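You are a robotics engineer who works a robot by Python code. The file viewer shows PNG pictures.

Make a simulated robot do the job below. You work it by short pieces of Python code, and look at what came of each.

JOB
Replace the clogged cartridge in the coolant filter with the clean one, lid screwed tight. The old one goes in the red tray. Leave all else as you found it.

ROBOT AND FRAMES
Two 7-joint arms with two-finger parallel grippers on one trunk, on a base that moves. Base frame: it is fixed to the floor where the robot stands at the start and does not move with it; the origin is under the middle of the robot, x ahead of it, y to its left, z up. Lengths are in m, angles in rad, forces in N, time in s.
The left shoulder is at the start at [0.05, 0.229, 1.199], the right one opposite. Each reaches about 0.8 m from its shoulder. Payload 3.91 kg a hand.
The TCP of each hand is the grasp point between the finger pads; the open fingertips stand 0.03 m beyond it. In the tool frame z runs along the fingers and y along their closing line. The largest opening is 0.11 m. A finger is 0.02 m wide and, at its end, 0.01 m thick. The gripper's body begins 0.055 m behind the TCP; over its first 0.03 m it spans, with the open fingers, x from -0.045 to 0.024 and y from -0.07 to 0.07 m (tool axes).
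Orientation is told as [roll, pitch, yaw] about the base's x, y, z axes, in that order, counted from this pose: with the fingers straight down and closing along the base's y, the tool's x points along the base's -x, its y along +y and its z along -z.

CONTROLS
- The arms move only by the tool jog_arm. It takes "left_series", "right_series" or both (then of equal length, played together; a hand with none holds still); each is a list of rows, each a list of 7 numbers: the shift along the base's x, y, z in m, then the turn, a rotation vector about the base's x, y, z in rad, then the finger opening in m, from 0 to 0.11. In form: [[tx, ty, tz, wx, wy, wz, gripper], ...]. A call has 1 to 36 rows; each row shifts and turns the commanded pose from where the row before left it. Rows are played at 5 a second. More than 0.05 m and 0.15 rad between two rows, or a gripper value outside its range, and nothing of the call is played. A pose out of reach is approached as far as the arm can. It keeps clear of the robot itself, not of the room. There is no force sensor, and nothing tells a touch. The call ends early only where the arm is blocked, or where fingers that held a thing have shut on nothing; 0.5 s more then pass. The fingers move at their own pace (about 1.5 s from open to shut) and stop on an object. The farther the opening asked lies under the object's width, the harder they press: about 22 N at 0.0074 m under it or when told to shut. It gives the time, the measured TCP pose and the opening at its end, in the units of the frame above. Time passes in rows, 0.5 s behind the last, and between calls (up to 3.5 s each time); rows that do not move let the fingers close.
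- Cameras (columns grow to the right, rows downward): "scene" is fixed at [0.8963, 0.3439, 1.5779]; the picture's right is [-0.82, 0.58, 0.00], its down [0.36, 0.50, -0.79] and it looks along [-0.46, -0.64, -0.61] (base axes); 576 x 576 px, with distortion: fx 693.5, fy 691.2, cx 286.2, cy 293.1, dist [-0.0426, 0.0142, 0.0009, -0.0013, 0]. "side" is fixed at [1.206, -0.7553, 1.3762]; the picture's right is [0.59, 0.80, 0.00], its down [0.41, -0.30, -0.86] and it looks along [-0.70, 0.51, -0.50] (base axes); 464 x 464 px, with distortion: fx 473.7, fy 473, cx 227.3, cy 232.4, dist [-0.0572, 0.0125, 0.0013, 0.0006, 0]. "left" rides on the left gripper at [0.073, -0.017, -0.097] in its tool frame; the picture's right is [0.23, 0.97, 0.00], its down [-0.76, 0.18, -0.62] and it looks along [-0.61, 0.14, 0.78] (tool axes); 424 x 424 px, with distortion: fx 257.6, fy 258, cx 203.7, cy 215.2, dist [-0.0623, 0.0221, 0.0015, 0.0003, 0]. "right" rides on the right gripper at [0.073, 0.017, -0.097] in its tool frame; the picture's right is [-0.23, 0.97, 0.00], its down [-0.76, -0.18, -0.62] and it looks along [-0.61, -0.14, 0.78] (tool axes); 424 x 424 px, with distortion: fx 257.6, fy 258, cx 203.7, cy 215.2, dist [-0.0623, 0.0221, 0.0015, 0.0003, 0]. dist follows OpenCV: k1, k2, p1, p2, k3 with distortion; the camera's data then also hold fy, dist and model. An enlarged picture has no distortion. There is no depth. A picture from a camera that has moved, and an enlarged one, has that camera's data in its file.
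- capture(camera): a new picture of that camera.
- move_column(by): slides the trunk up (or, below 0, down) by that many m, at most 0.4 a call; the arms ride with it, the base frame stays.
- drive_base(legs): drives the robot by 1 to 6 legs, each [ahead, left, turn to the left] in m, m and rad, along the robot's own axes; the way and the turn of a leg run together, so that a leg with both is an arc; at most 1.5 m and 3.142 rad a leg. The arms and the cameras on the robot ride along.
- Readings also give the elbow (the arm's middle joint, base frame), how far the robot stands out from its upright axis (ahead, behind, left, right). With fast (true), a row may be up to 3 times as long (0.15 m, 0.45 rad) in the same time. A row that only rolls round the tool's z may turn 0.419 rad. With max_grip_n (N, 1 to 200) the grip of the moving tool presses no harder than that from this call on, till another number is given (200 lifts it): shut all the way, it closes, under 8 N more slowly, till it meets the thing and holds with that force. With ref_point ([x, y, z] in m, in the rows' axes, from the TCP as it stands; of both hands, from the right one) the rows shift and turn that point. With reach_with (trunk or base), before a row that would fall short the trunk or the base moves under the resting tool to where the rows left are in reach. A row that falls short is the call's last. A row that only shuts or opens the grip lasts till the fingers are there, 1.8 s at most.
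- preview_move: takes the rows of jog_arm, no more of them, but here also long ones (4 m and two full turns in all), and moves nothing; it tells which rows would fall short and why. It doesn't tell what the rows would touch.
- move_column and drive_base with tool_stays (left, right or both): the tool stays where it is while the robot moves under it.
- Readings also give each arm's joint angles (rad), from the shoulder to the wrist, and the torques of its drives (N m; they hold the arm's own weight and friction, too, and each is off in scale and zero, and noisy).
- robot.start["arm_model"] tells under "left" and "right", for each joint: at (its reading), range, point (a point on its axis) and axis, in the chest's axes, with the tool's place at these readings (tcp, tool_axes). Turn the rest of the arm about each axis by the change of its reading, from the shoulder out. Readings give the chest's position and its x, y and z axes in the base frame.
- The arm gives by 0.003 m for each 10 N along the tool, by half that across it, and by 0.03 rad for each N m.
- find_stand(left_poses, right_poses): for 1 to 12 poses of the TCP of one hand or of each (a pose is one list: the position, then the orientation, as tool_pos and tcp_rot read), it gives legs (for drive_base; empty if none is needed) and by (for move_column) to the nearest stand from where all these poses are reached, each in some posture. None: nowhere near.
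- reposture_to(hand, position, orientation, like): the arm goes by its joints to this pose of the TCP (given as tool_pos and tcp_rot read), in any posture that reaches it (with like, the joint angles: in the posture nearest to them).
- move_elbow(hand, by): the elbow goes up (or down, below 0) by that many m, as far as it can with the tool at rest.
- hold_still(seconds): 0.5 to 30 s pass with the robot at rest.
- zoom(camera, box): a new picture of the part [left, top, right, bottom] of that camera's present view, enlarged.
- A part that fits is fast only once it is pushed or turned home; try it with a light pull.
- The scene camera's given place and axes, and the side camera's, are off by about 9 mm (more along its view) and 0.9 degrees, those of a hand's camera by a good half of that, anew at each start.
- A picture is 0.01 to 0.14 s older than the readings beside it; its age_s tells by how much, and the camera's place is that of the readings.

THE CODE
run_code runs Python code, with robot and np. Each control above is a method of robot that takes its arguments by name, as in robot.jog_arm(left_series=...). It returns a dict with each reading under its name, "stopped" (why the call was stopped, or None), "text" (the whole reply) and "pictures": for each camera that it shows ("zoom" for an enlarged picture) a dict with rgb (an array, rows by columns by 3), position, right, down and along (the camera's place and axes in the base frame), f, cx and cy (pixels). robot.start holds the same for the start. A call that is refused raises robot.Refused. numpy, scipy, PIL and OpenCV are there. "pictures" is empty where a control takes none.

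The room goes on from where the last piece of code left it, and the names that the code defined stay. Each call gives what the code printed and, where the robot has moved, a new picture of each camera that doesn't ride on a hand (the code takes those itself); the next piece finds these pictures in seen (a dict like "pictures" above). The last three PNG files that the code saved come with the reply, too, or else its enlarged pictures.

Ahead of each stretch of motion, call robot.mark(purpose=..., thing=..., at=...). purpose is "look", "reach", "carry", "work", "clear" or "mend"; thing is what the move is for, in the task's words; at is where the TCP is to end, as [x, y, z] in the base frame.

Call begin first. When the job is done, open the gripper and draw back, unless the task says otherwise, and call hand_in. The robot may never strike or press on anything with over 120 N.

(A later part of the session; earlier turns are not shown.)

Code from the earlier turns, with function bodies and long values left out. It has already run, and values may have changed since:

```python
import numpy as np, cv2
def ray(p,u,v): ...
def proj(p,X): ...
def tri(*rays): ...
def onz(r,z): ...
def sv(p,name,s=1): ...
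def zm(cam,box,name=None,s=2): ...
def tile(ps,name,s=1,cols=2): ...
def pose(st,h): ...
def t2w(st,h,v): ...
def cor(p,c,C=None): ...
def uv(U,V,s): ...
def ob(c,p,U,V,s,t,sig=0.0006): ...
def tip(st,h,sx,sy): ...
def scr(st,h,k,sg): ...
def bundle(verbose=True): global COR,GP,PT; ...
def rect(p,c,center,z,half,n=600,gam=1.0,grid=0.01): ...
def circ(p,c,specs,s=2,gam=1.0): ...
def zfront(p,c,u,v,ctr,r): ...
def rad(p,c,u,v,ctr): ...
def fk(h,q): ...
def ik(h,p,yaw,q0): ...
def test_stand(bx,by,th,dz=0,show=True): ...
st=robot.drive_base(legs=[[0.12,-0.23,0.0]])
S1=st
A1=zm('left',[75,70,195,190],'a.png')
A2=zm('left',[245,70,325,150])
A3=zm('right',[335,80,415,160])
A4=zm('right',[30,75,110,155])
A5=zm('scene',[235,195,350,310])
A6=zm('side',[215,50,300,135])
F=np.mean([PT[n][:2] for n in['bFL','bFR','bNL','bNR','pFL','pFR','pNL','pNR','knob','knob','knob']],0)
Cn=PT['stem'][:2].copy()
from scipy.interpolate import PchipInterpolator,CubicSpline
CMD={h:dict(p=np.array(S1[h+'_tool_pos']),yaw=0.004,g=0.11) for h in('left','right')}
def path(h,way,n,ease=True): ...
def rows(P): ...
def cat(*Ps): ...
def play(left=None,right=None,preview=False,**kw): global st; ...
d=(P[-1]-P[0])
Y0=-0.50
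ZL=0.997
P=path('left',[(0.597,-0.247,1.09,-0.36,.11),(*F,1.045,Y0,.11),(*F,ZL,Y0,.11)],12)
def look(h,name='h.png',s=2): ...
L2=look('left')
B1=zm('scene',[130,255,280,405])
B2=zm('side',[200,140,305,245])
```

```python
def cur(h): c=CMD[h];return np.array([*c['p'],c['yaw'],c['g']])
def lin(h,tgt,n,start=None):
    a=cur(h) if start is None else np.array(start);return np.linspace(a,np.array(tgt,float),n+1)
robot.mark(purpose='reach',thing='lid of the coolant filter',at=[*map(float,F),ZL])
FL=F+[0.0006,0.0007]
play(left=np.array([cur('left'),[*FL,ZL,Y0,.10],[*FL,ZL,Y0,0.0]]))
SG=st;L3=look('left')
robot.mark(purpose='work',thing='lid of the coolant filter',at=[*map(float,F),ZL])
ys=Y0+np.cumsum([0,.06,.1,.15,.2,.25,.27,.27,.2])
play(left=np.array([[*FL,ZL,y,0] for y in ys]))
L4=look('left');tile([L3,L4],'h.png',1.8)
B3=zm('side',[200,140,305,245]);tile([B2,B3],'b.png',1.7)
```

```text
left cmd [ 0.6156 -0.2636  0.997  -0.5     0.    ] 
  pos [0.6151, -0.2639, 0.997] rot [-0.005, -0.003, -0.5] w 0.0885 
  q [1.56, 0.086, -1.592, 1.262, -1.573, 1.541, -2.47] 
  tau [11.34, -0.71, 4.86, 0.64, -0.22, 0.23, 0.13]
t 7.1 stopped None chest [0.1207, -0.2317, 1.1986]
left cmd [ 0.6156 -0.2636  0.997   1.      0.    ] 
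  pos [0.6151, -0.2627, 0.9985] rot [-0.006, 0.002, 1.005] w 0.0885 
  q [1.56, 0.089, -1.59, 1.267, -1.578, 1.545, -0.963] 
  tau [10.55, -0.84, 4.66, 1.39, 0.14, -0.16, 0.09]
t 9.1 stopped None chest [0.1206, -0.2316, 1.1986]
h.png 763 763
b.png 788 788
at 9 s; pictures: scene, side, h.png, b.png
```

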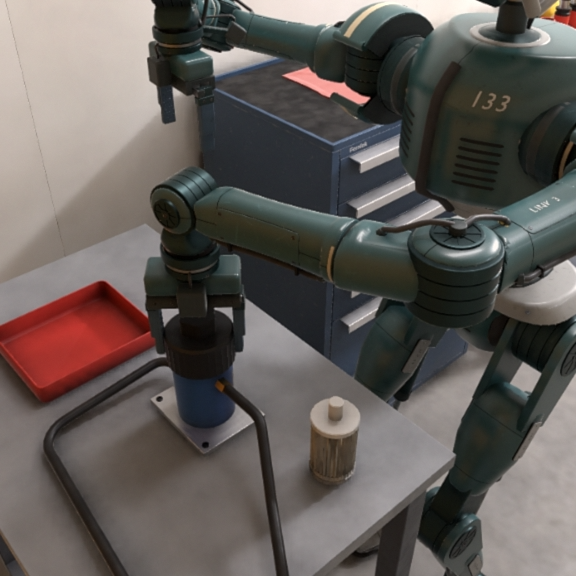

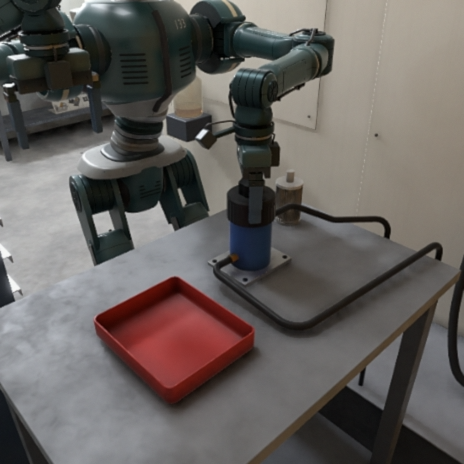

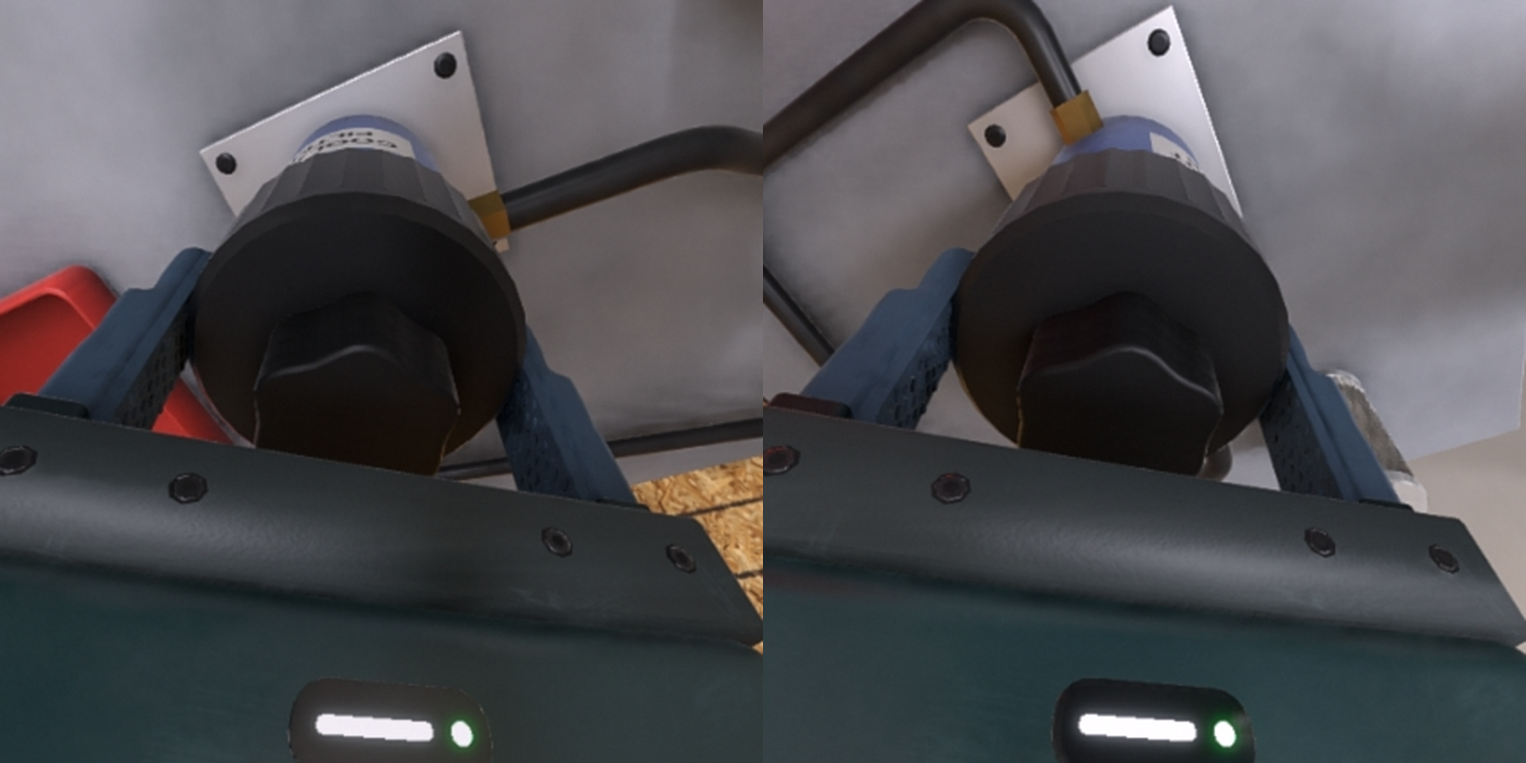

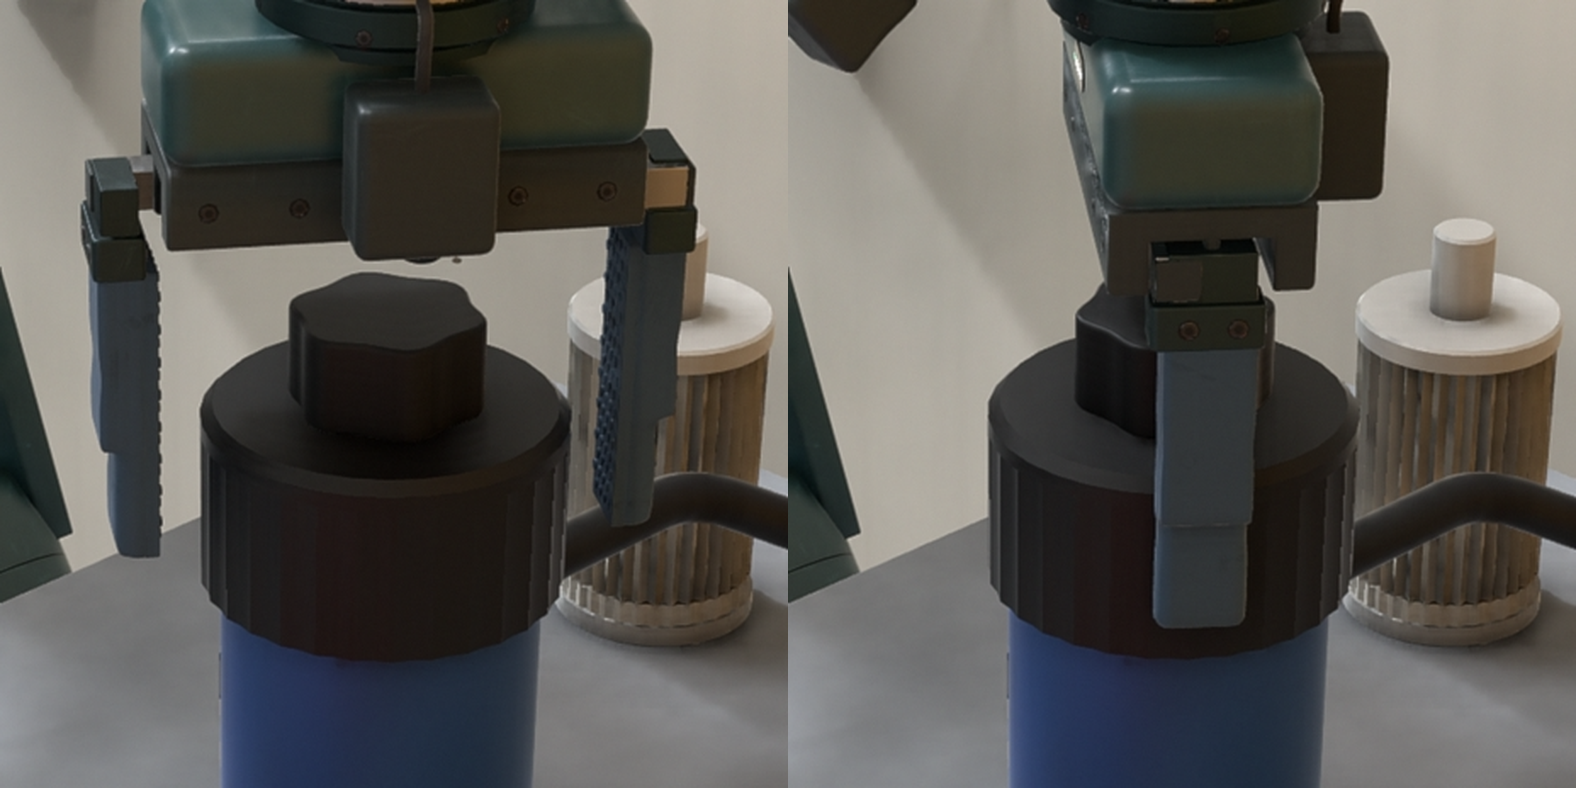

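```python
def lidz(p):
    q=cor(p,'side');d=q['position'][:2]-F;a0=np.arctan2(d[1],d[0]);out=[]
    zs=np.arange(.935,1.0,.0001)
    for a in a0+np.linspace(-.1,.7,15):
        m=proj(q,np.stack([F[0]+.0445*np.cos(a)+0*zs,F[1]+.0445*np.sin(a)+0*zs,zs],1)).astype(np.float32)
        v=cv2.remap(p['rgb'].astype(np.float32),m[None,:,0],m[None,:,1],cv2.INTER_LINEAR)[0];b=v[:,2]-v[:,0]
        out.append(zs[np.argmax(b<0.4*b[:60].mean())])
    return round(float(np.mean(out)),5)
print(lidz(B2),lidz(B3))
robot.mark(purpose='work',thing='lid of the coolant filter',at=[*map(float,F),ZL+.005])
ys=1.0+np.cumsum([0,.2,.32]+[.36]*8+[.2]);zs=np.interp(ys,[1.0,1.52,ys[-1]],[ZL,ZL+.0015,ZL+.005])
P=np.array([[*FL,z,y,0] for y,z in zip(ys,zs)])
try:
    play(left=P)
except robot.Refused as e:
    print('refused',e)
    ys=np.linspace(1.0,4.6,26);zs=np.interp(ys,[1.0,1.52,ys[-1]],[ZL,ZL+.0015,ZL+.005])
    play(left=np.array([[*FL,z,y,0] for y,z in zip(ys,zs)]))
L5=look('left');tile([L4,L5],'h.png',1.8)
B4=zm('side',[200,140,305,245]);tile([B3,B4],'b.png',1.7);print(lidz(B4))
```

```text
0.95329 0.95405
left cmd [ 0.6156 -0.2636  1.002   4.6     0.    ] 
  pos [0.6145, -0.2644, 1.001] rot [-0.004, 0.0, -1.684] w 0.0885 
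  q [1.573, 0.084, -1.602, 1.262, -1.557, 1.543, 2.632] 
  tau [13.35, 0.67, 6.8, -0.8, -0.39, 0.32, 0.0]
t 11.7 stopped None chest [0.1221, -0.2318, 1.1986]
h.png 763 763
b.png 788 788
0.95576
at 12 s; pictures: scene, side, h.png, b.png
```

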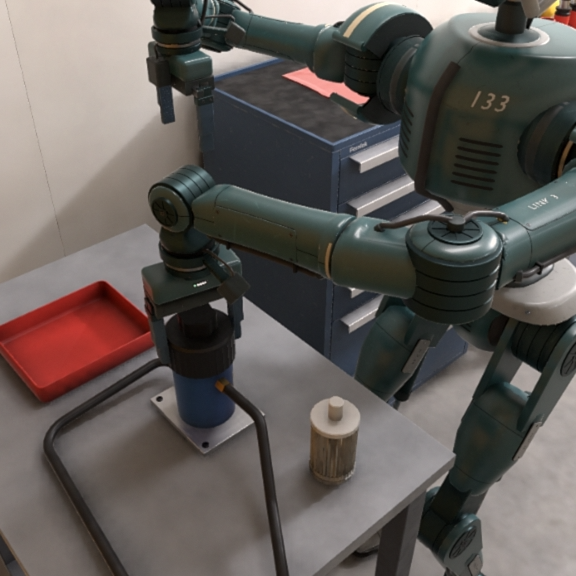

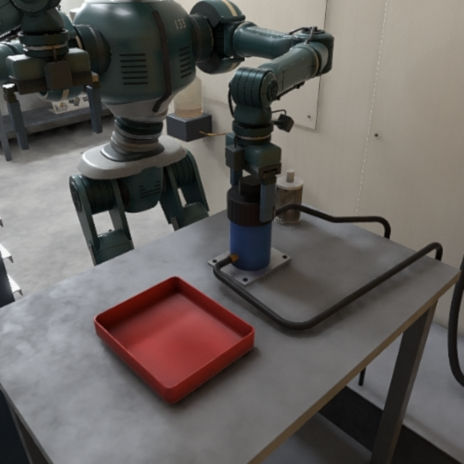

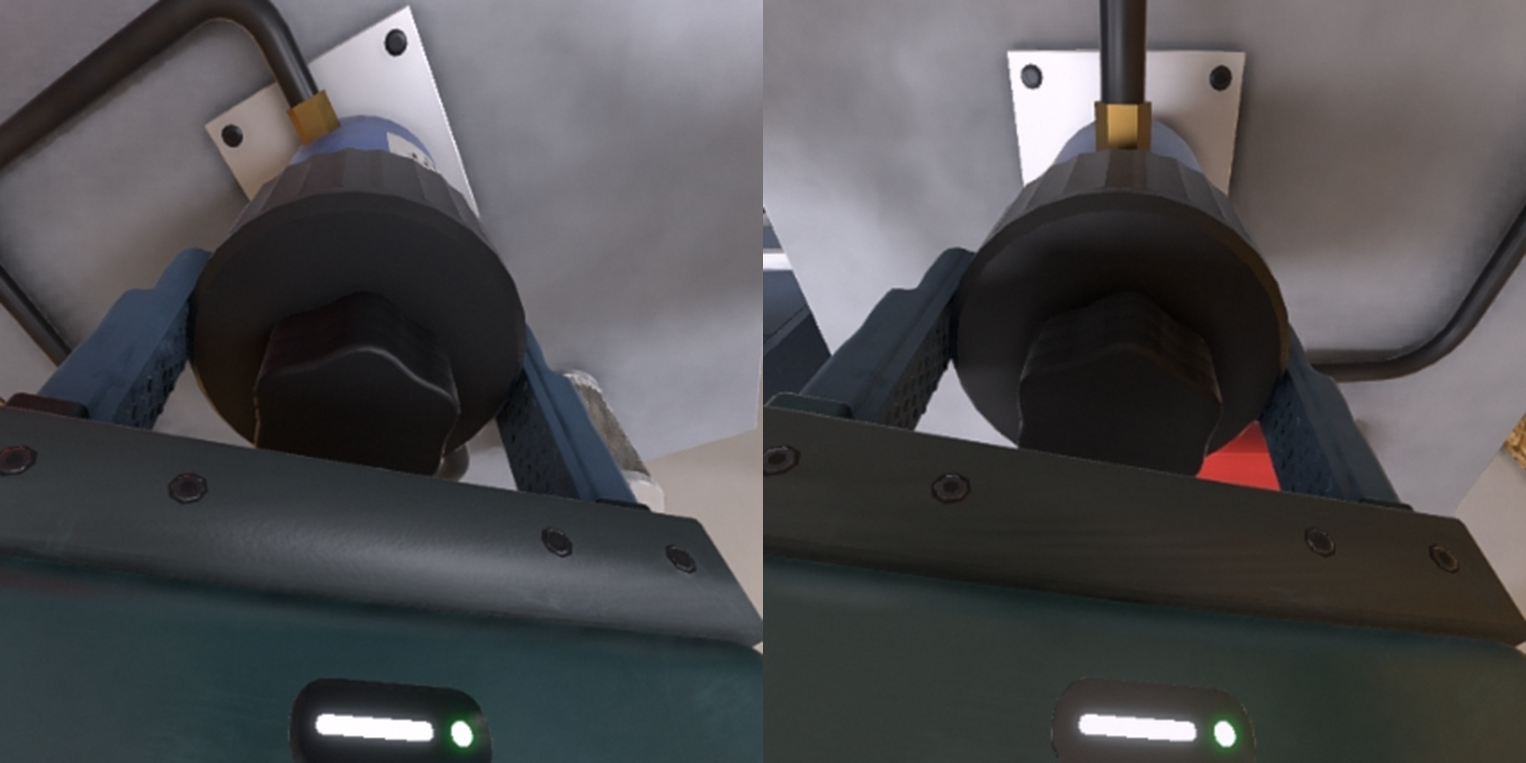

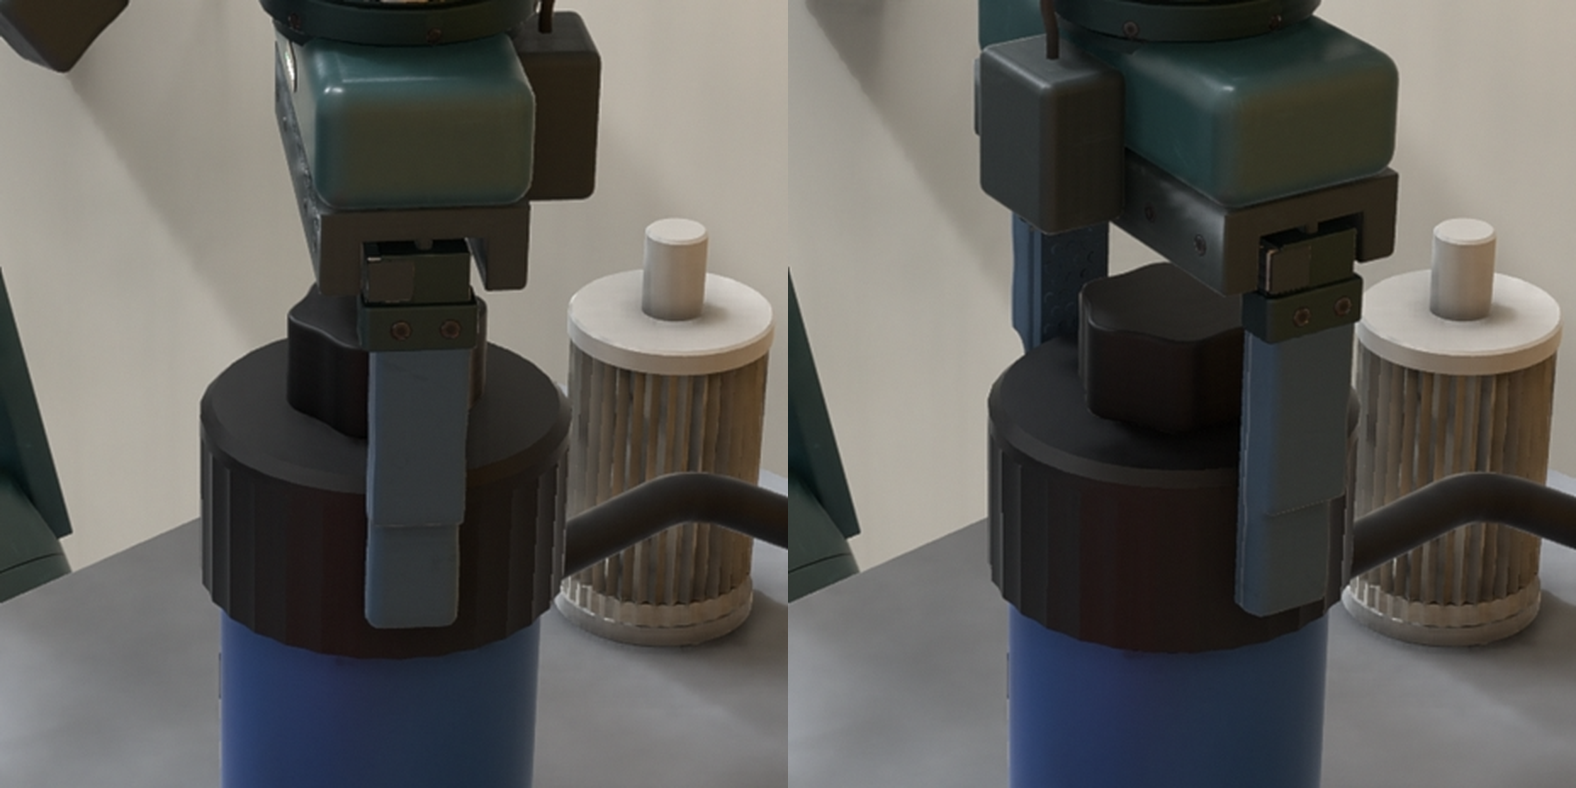

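```python
play(left=lin('left',[*FL,ZL+.006,4.9,0],2))
B5=zm('side',[200,140,305,245],'b.png',1.5);print(lidz(B5))
```

```text
left cmd [ 0.6156 -0.2636  1.003   4.9     0.    ] 
  pos [0.6148, -0.2644, 1.0011] rot [-0.005, -0.001, -1.385] w 0.0885 
  q [1.573, 0.084, -1.602, 1.26, -1.555, 1.543, 2.929] 
  tau [14.21, 0.85, 7.39, -1.38, -0.34, 0.48, 0.1]
t 12.4 stopped None chest [0.122, -0.2317, 1.1986]
0.95586
at 12 s; pictures: scene, side, b.png
```

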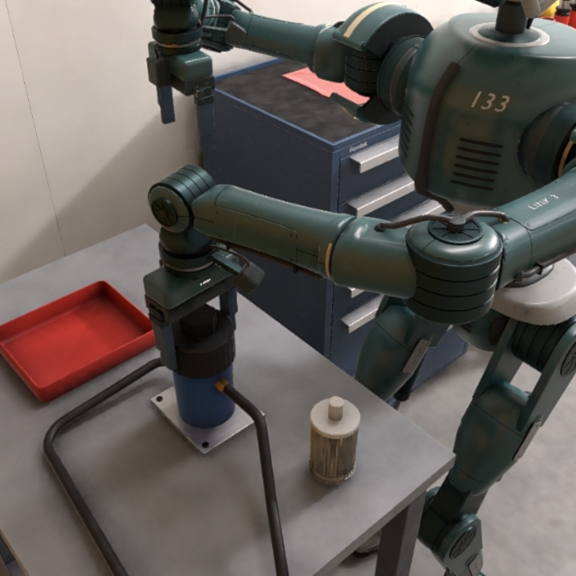

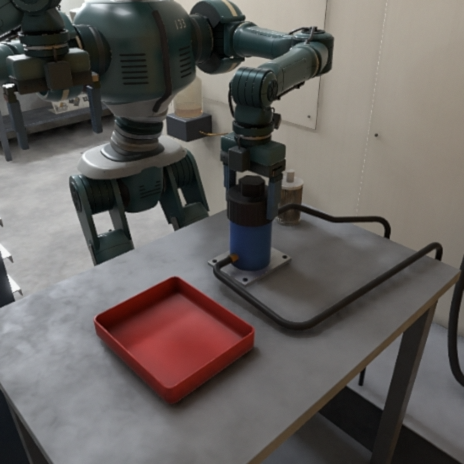

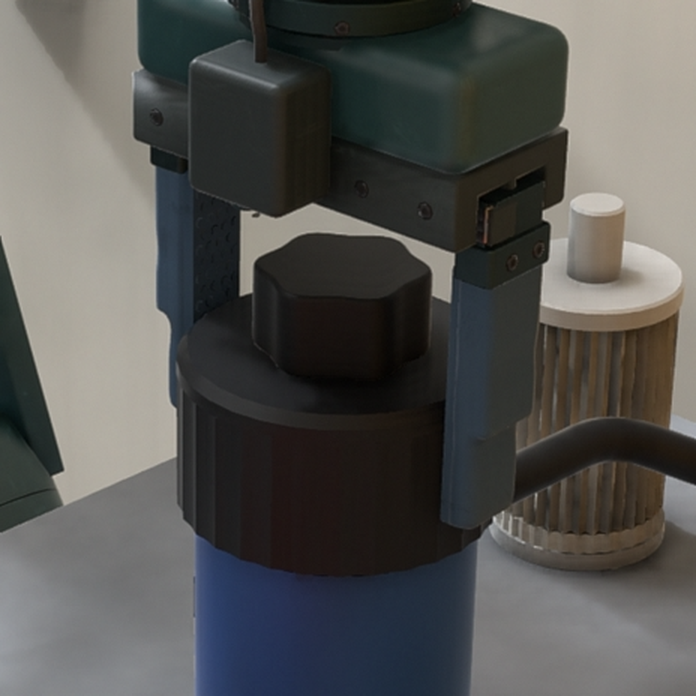

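```python
def roll(y0,y1,vmax=.40,ramp=.22):
    tot=abs(y1-y0);n=max(1,int(np.ceil((tot-2*ramp)/vmax)))
    return y0+np.sign(y1-y0)*np.cumsum([0,ramp]+[(tot-2*ramp)/n]*n+[ramp])
robot.mark(purpose='reach',thing='lid of the coolant filter',at=[*map(float,F),ZL+.003])
Z2_=ZL+.003
P=np.array([cur('left'),[*FL,Z2_,4.9,.105],[*FL,Z2_,4.9,.105],[*FL,Z2_,4.9,.105]])
play(left=P)
assert st['left_width']>0.1
P=np.array([[*FL,Z2_,y,.105] for y in roll(4.9,0.5)]+[[*FL,Z2_,.5,.105],[*FL,Z2_,.5,0]])
play(left=P);SG2=st
L6=look('left');print(lidz(zm('side',[200,140,305,245])))
robot.mark(purpose='work',thing='lid of the coolant filter',at=[*map(float,F),Z2_+.005])
ys=roll(.5,3.3,.36,.2);zs=np.interp(ys,[.5,1.05,3.3],[Z2_,Z2_+.003,Z2_+.0048])
play(left=np.array([[*FL,z,y,0] for y,z in zip(ys,zs)]))
L7=look('left');tile([L6,L7],'h.png',1.8)
B6=zm('side',[200,140,305,245],'b.png',1.5);print(lidz(B6),'on thread would be',.95329+8.2*.000477)
```

```text
left cmd [ 0.6156 -0.2636  1.      4.9     0.105 ] 
  pos [0.6163, -0.2645, 1.0014] rot [-0.003, -0.002, -1.381] w 0.1052 
  q [1.573, 0.084, -1.6, 1.255, -1.555, 1.543, 2.927] 
  tau [11.05, -0.37, 5.23, -0.26, 0.08, 0.09, -0.01]
t 13.0 stopped None chest [0.1216, -0.2315, 1.1988]
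left cmd [ 0.6156 -0.2636  1.      0.5     0.    ] 
  pos [0.615, -0.262, 1.0004] rot [-0.005, 0.0, 0.499] w 0.0893 
  q [1.564, 0.089, -1.59, 1.267, -1.571, 1.545, -1.468] 
  tau [11.41, -0.49, 5.21, 0.25, 0.02, 0.12, 0.08]
t 16.9 stopped None chest [0.1214, -0.2323, 1.2001]
0.95585
left cmd [ 0.6156 -0.2636  1.0048  3.3     0.    ] 
  pos [0.6144, -0.2637, 1.002] rot [-0.005, -0.002, -2.983] w 0.0893 
  q [1.569, 0.082, -1.592, 1.262, -1.566, 1.555, 1.337] 
  tau [14.44, 0.24, 8.36, -0.58, -0.43, -0.71, 0.07]
t 19.1 stopped None chest [0.1217, -0.2322, 1.2001]
h.png 763 763
0.9568 on thread would be 0.9572014
at 19 s; pictures: scene, side, h.png, b.png
```

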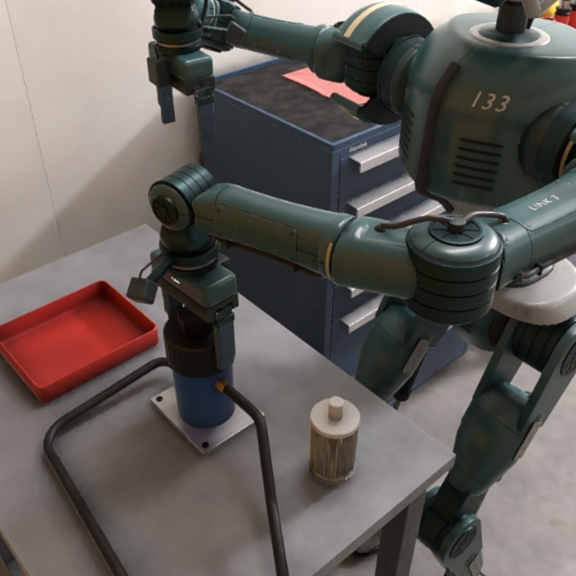

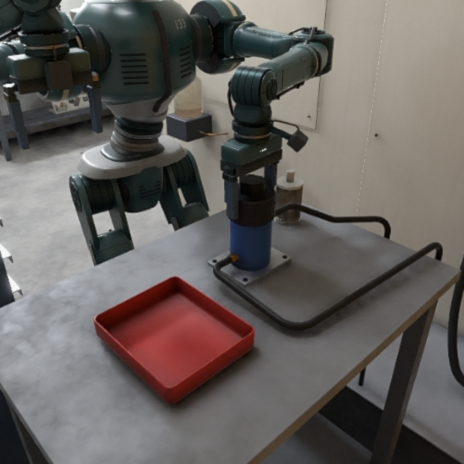

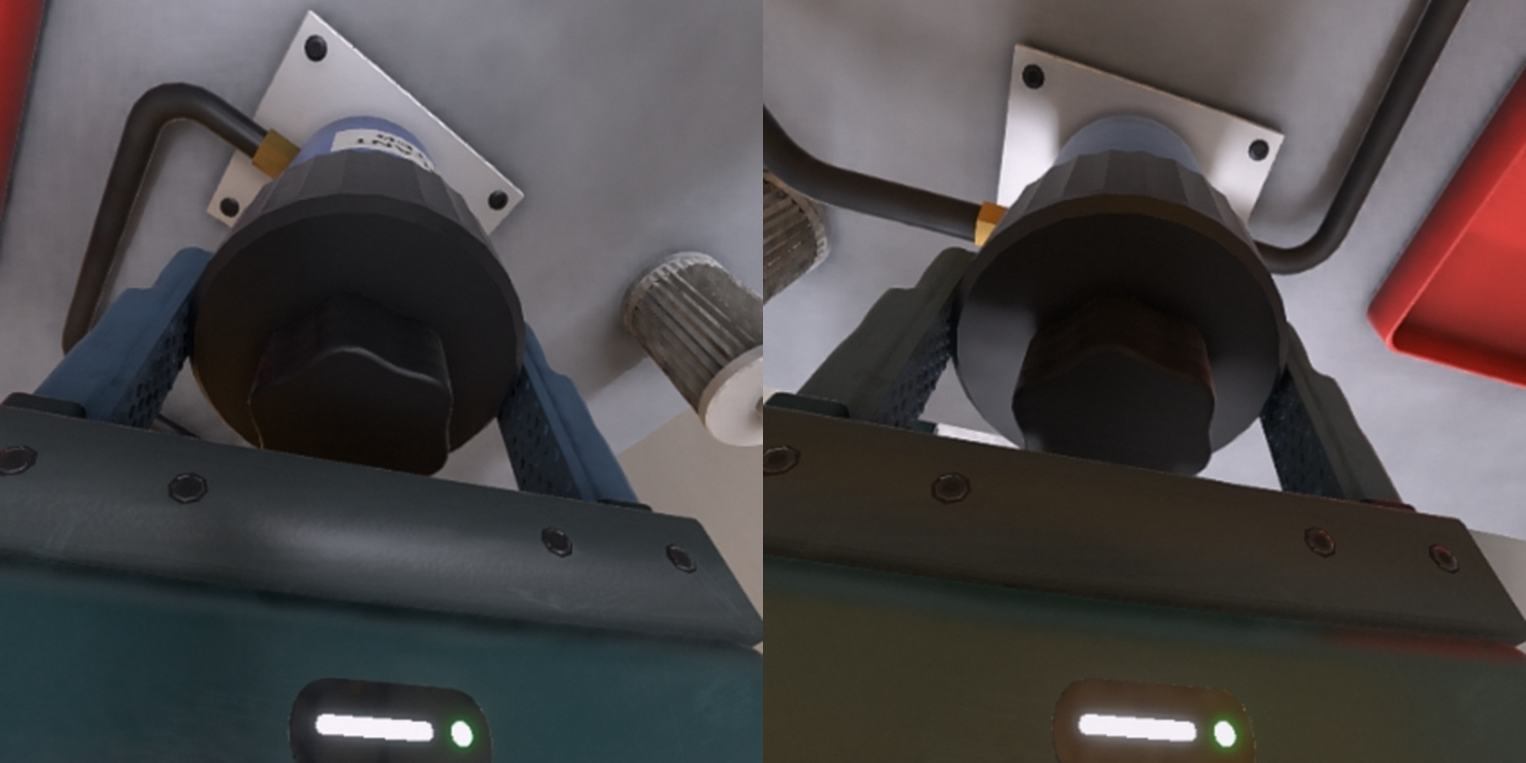

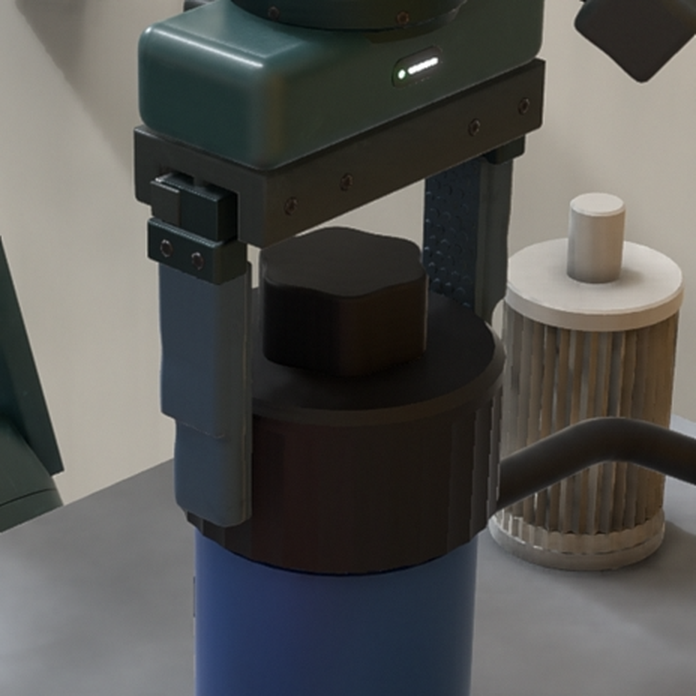

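```python
ys=roll(3.3,4.88,.36,.2);zs=np.interp(ys,[3.3,4.88],[Z2_+.0048,Z2_+.0056])
play(left=np.array([[*FL,z,y,0] for y,z in zip(ys,zs)]))
B7=zm('side',[200,140,305,245],'b.png',1.5);print(lidz(B7),'on thread would be',.95329+9.78*.000477)
```

```text
left cmd [ 0.6156 -0.2636  1.0056  4.88    0.    ] 
  pos [0.6151, -0.2637, 1.0021] rot [-0.005, -0.001, -1.403] w 0.0893 
  q [1.583, 0.084, -1.613, 1.26, -1.543, 1.536, 2.911] 
  tau [14.07, -0.1, 7.56, -1.04, -0.27, -0.34, 0.09]
t 20.6 stopped None chest [0.1222, -0.2326, 1.1996]
0.95701 on thread would be 0.95795506
at 21 s; pictures: scene, side, b.png
```

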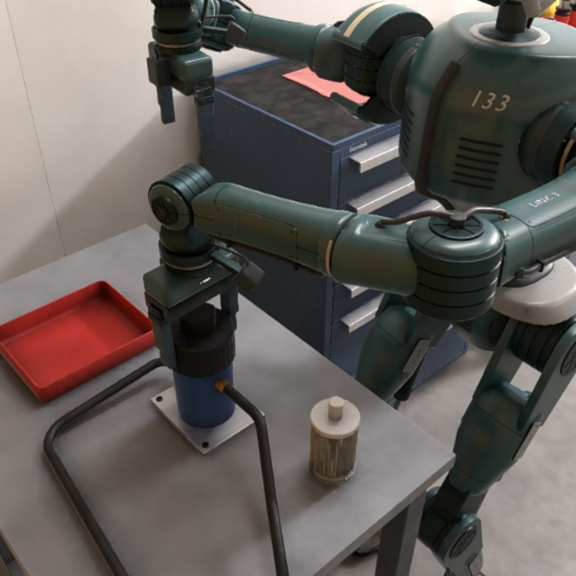

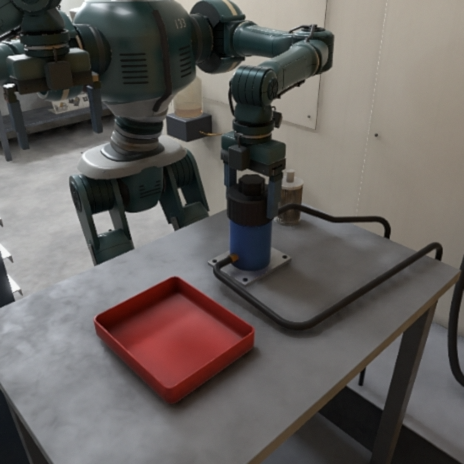

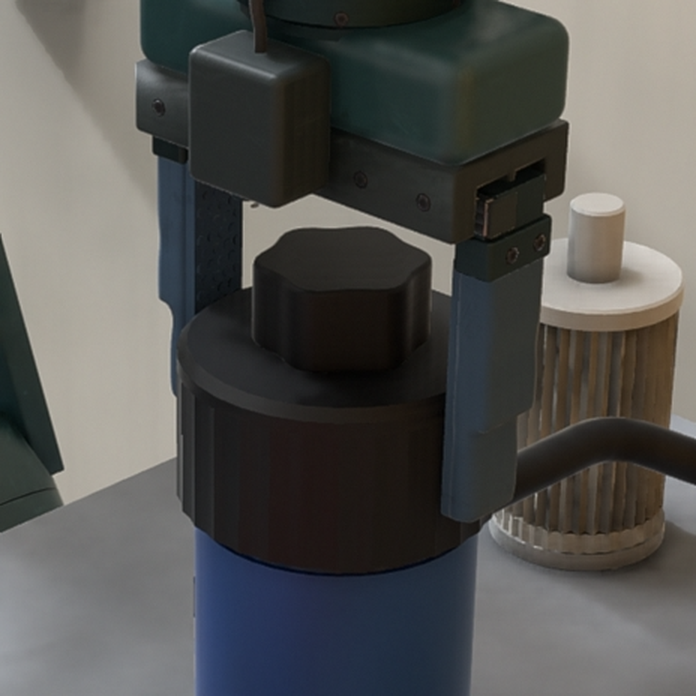

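```python
def prof(p,angs,r=.0445,z0=.985,z1=1.015):
    q=cor(p,'side');d=q['position'][:2]-F;a0=np.arctan2(d[1],d[0]);zs=np.arange(z0,z1,.0001);V=[]
    for a in a0+np.array(angs):
        m=proj(q,np.stack([F[0]+r*np.cos(a)+0*zs,F[1]+r*np.sin(a)+0*zs,zs],1)).astype(np.float32)
        V.append(cv2.remap(p['rgb'].astype(np.float32),m[None,:,0],m[None,:,1],cv2.INTER_LINEAR)[0].mean(1))
    return zs,np.mean(V,0)
from scipy.ndimage import gaussian_filter1d
def lidtop(p,angs=np.linspace(-.35,.3,25)):
    zs,v=prof(p,angs);return round(float(zs[np.argmax(gaussian_filter1d(v,3,order=1))]),4)
for n,p,a in(('B2',B2,0),('B3',B3,1.5),('B4',B4,5.1),('B5',B5,5.4),('B6',B6,8.2),('B7',B7,9.78)): print(n,a,lidtop(p),lidtop(p)-a*.000477)
for s_ in(SG2,st): print(fk('left',s_['left_joint angles'])[0])
g=zm('side',[212,165,290,243]);g2=zm('scene',[150,300,246,396])
tile([{'rgb':(255*(x['rgb']/255.)**.6).astype(np.uint8)} for x in(g,g2)],'b.png',1.5)
```

```text
B2 0 0.9974 0.9974
B3 1.5 0.9981 0.9973845
B4 5.1 0.9998 0.9973673000000001
B5 5.4 1.0 0.9974242
B6 8.2 1.0013 0.9973886000000001
B7 9.78 1.0021 0.99743494
[ 0.4941 -0.0337 -0.1987]
[ 0.4939 -0.0341 -0.1971]
b.png 864 864
at 21 s; pictures: b.png
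```

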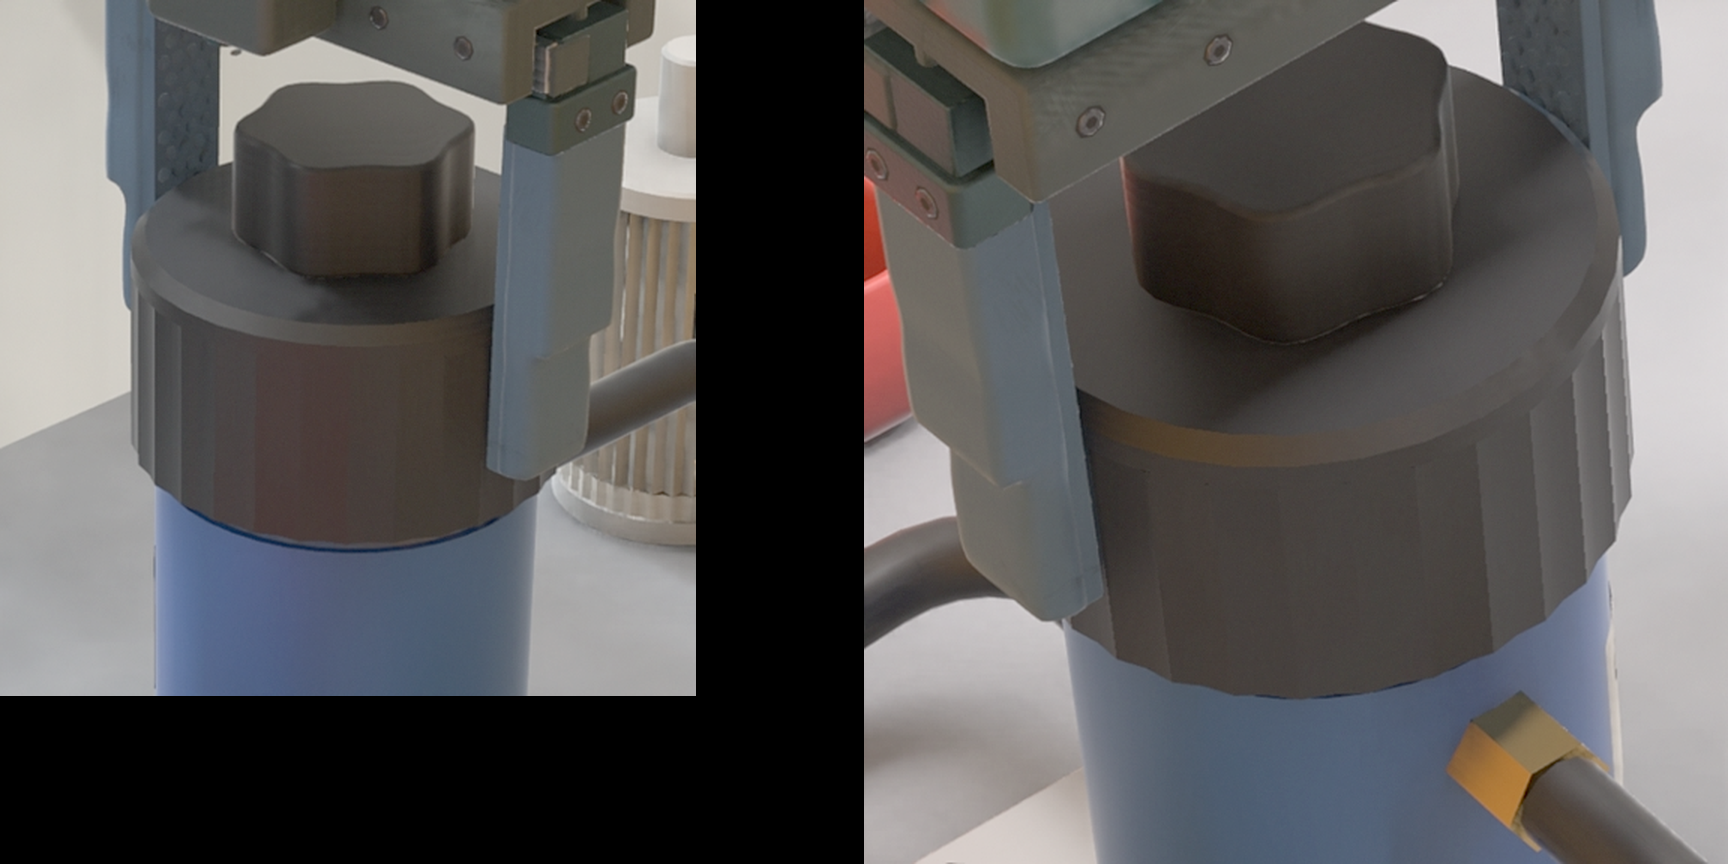

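```python
robot.mark(purpose='reach',thing='lid of the coolant filter',at=[*map(float,F),ZL+.005])
Z3_=ZL+.005;YA=-0.3
play(left=np.array([cur('left')]+[[*FL,Z3_,4.88,.105]]*2))
assert st['left_width']>0.1
play(left=np.array([[*FL,Z3_,y,.105] for y in roll(4.88,YA)]+[[*FL,Z3_,YA,.105],[*FL,Z3_,YA,0]]));SG3=st
L8=look('left');SB=[200,140,305,245];print(lidtop(zm('side',SB)))
robot.mark(purpose='work',thing='lid of the coolant filter',at=[*map(float,F),Z3_+.005])
ys=roll(YA,3.0,.36,.2);zs=np.interp(ys,[YA,YA+.55,3.0],[Z3_,Z3_+.003,Z3_+.0046])
play(left=np.array([[*FL,z,y,0] for y,z in zip(ys,zs)]))
L9=look('left');tile([L8,L9],'h.png',1.8)
B8=zm('side',SB,'b.png',1.5);print(lidtop(B8),'on thread would be',.9974+13.08*.000477)
```

```text
left cmd [ 0.6156 -0.2636  1.002   4.88    0.105 ] 
  pos [0.6153, -0.2638, 1.0023] rot [-0.007, -0.002, -1.401] w 0.1055 
  q [1.583, 0.082, -1.613, 1.258, -1.543, 1.536, 2.909] 
  tau [10.95, -0.67, 5.0, -0.46, 0.01, -0.06, -0.03]
t 21.4 stopped None chest [0.1213, -0.2306, 1.2]
left cmd [ 0.6156 -0.2636  1.002  -0.3     0.    ] 
  pos [0.6167, -0.2628, 1.0016] rot [-0.002, 0.002, -0.304] w 0.0898 
  q [1.566, 0.084, -1.592, 1.26, -1.567, 1.548, -2.274] 
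  tau [11.2, -0.44, 5.22, 0.64, 0.01, 0.01, 0.01]
t 25.7 stopped None chest [0.1214, -0.2306, 1.2]
1.0021
left cmd [ 0.6156 -0.2636  1.0066  3.      0.    ] 
  pos [0.6151, -0.2636, 1.0031] rot [-0.003, 0.0, 2.998] w 0.0898 
  q [1.571, 0.086, -1.592, 1.267, -1.566, 1.552, 1.035] 
  tau [14.35, 0.18, 8.14, -0.96, -0.4, -0.81, 0.11]
t 28.4 stopped None chest [0.1216, -0.2304, 1.2]
h.png 763 763
1.0037 on thread would be 1.0036391599999999
at 28 s; pictures: scene, side, h.png, b.png
```

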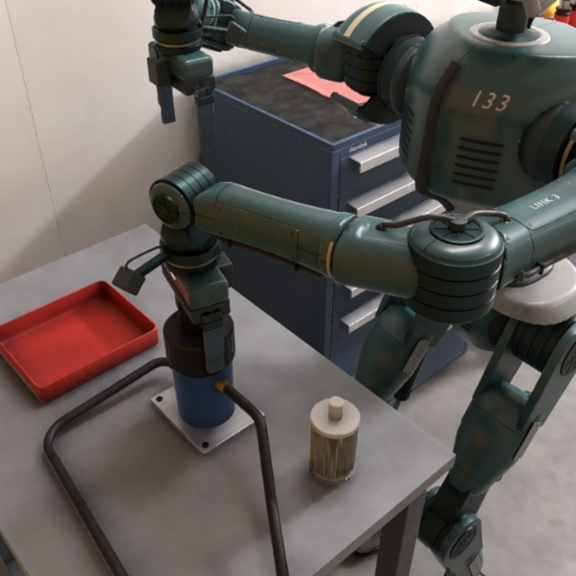

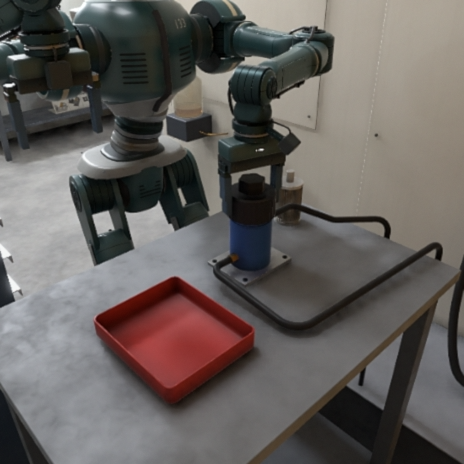

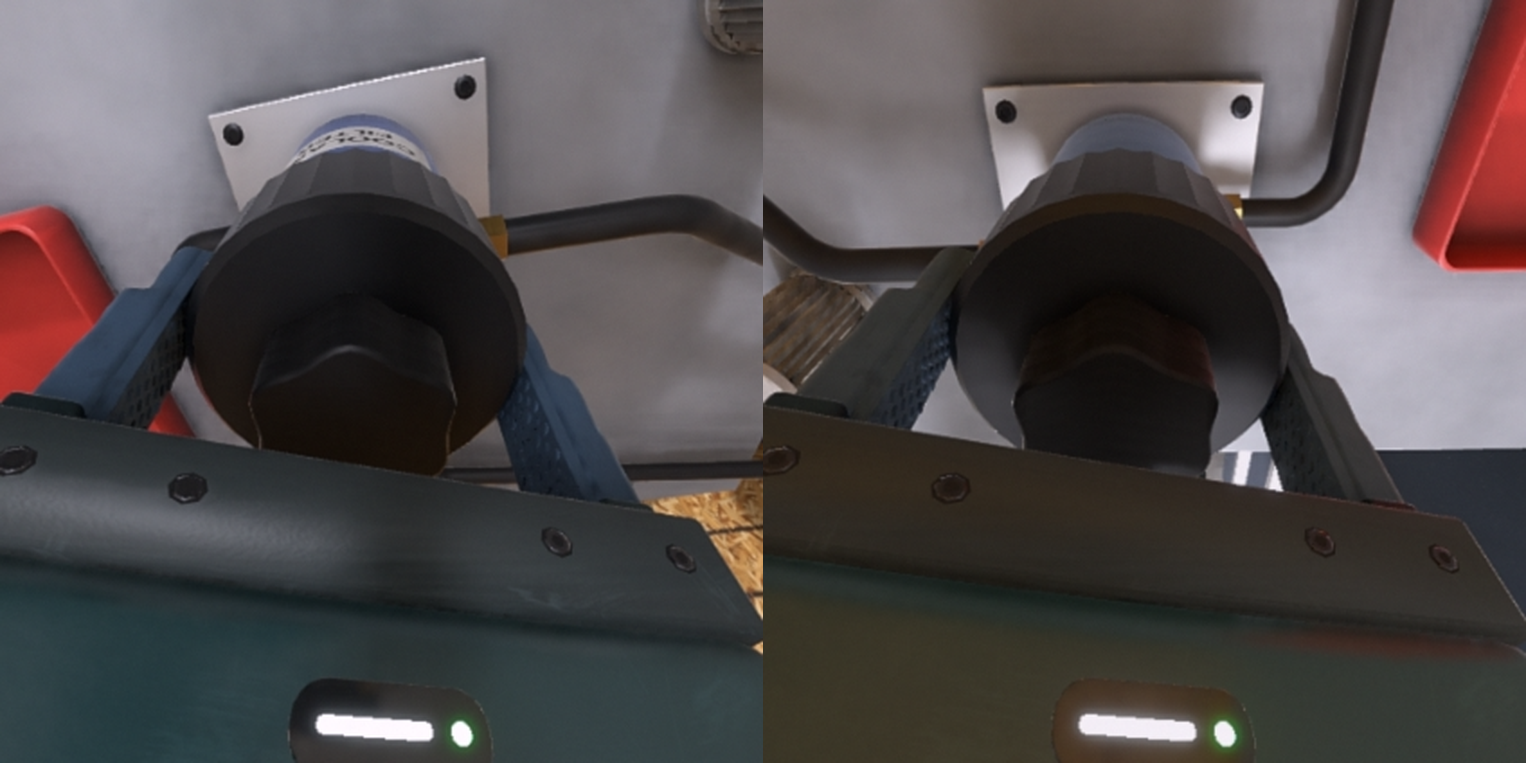

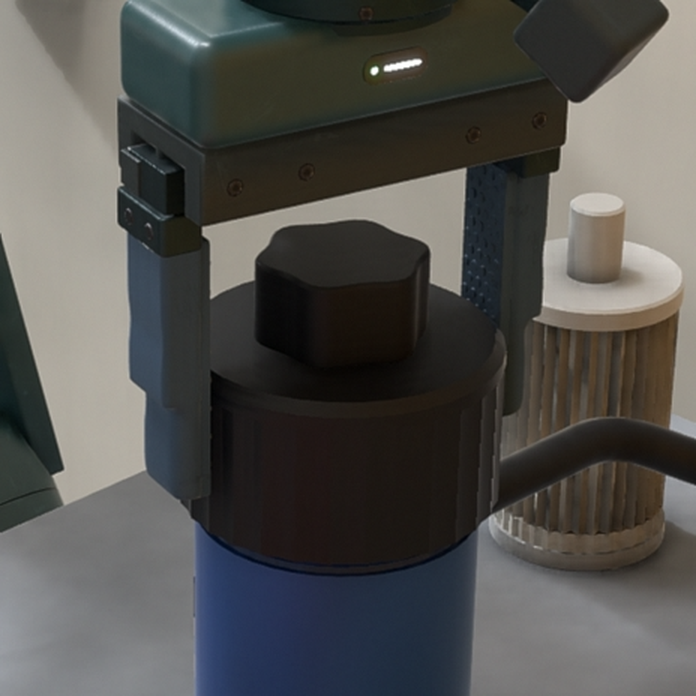

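```python
ys=roll(3.0,4.88,.38,.2);zs=np.interp(ys,[3.0,4.88],[Z3_+.0046,Z3_+.0055])
play(left=np.array([[*FL,z,y,0] for y,z in zip(ys,zs)]))
B9=zm('side',SB,'b.png',1.5);print(lidtop(B9),'on thread would be',.9974+14.96*.000477)
```

```text
left cmd [ 0.6156 -0.2636  1.0075  4.88    0.    ] 
  pos [0.6148, -0.2646, 1.0043] rot [-0.001, 0.001, -1.405] w 0.0898 
  q [1.599, 0.084, -1.623, 1.264, -1.527, 1.531, 2.911] 
  tau [14.96, 0.49, 7.95, -1.94, -0.34, 0.22, 0.1]
t 30.0 stopped None chest [0.121, -0.2313, 1.1985]
1.0046 on thread would be 1.00453592
at 30 s; pictures: scene, side, b.png
```

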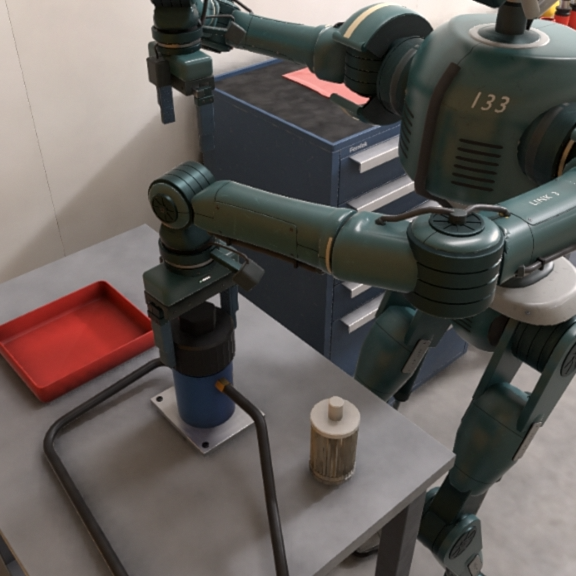

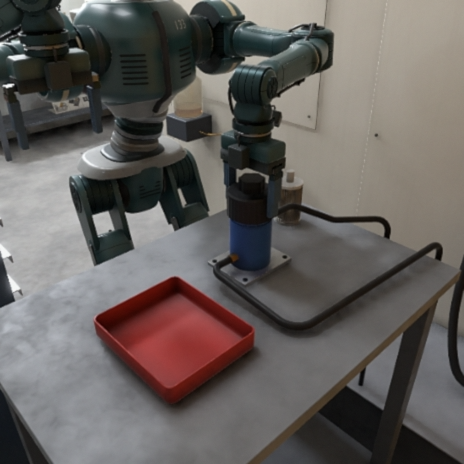

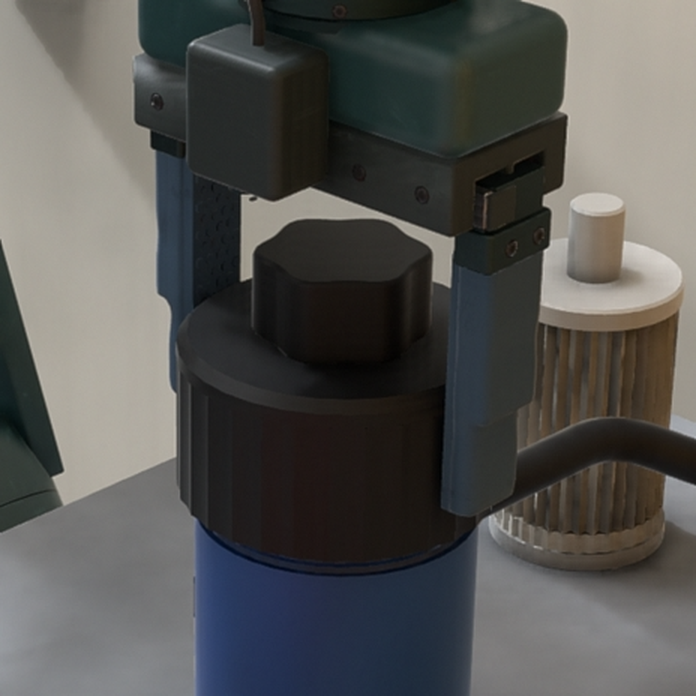

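```python
def regrip(y_to,z):
    y0=CMD['left']['yaw']
    robot.mark(purpose='reach',thing='lid of the coolant filter',at=[*map(float,F),float(z)])
    play(left=np.array([cur('left')]+[[*FL,z,y0,.105]]*2))
    assert st['left_width']>0.1 and not st['stopped']
    play(left=np.array([[*FL,z,y,.105] for y in roll(y0,y_to)]+[[*FL,z,y_to,.105],[*FL,z,y_to,0]]))
    assert 0.085<st['left_width']<0.093 and not st['stopped']
Z4_=ZL+.0075
regrip(YA,Z4_);SG4=st
L10=look('left');print(lidtop(zm('side',SB)))
robot.mark(purpose='work',thing='lid of the coolant filter',at=[*map(float,F),Z4_+.0055])
ys=roll(YA,4.8,.38,.2);zs=np.interp(ys,[YA,YA+.55,4.8],[Z4_,Z4_+.003,Z4_+.0055])
play(left=np.array([[*FL,z,y,0] for y,z in zip(ys,zs)]))
L11=look('left');tile([L10,L11],'h.png',1.8)
B10=zm('side',SB,'b.png',1.5);print(lidtop(B10),'on thread would be',.9974+20.06*.000477)
```

```text
left cmd [ 0.6156 -0.2636  1.0045  4.88    0.105 ] 
  pos [0.6153, -0.2647, 1.0047] rot [-0.001, -0.002, -1.403] w 0.1048 
  q [1.599, 0.082, -1.623, 1.26, -1.527, 1.531, 2.911] 
  tau [10.98, -0.51, 4.99, -0.09, 0.04, 0.09, -0.02]
t 30.8 stopped None chest [0.1206, -0.231, 1.1986]
left cmd [ 0.6156 -0.2636  1.0045 -0.3     0.    ] 
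  pos [0.6154, -0.2642, 1.0053] rot [0.002, -0.003, -0.3] w 0.0896 
  q [1.574, 0.086, -1.588, 1.267, -1.566, 1.555, -2.265] 
  tau [11.23, -0.22, 5.48, 0.21, 0.08, -0.06, 0.02]
t 35.0 stopped None chest [0.1205, -0.231, 1.1985]
1.0046
left cmd [ 0.6156 -0.2636  1.01    4.8     0.    ] 
  pos [0.615, -0.2653, 1.011] rot [0.002, -0.005, -1.482] w 0.0896 
  q [1.607, 0.086, -1.621, 1.265, -1.524, 1.532, 2.829] 
  tau [11.41, -0.62, 5.82, -0.54, 0.09, 0.02, -0.01]
t 38.4 stopped None chest [0.1214, -0.232, 1.1993]
h.png 763 763
1.0103 on thread would be 1.0069686199999999
at 38 s; pictures: scene, side, h.png, b.png
```

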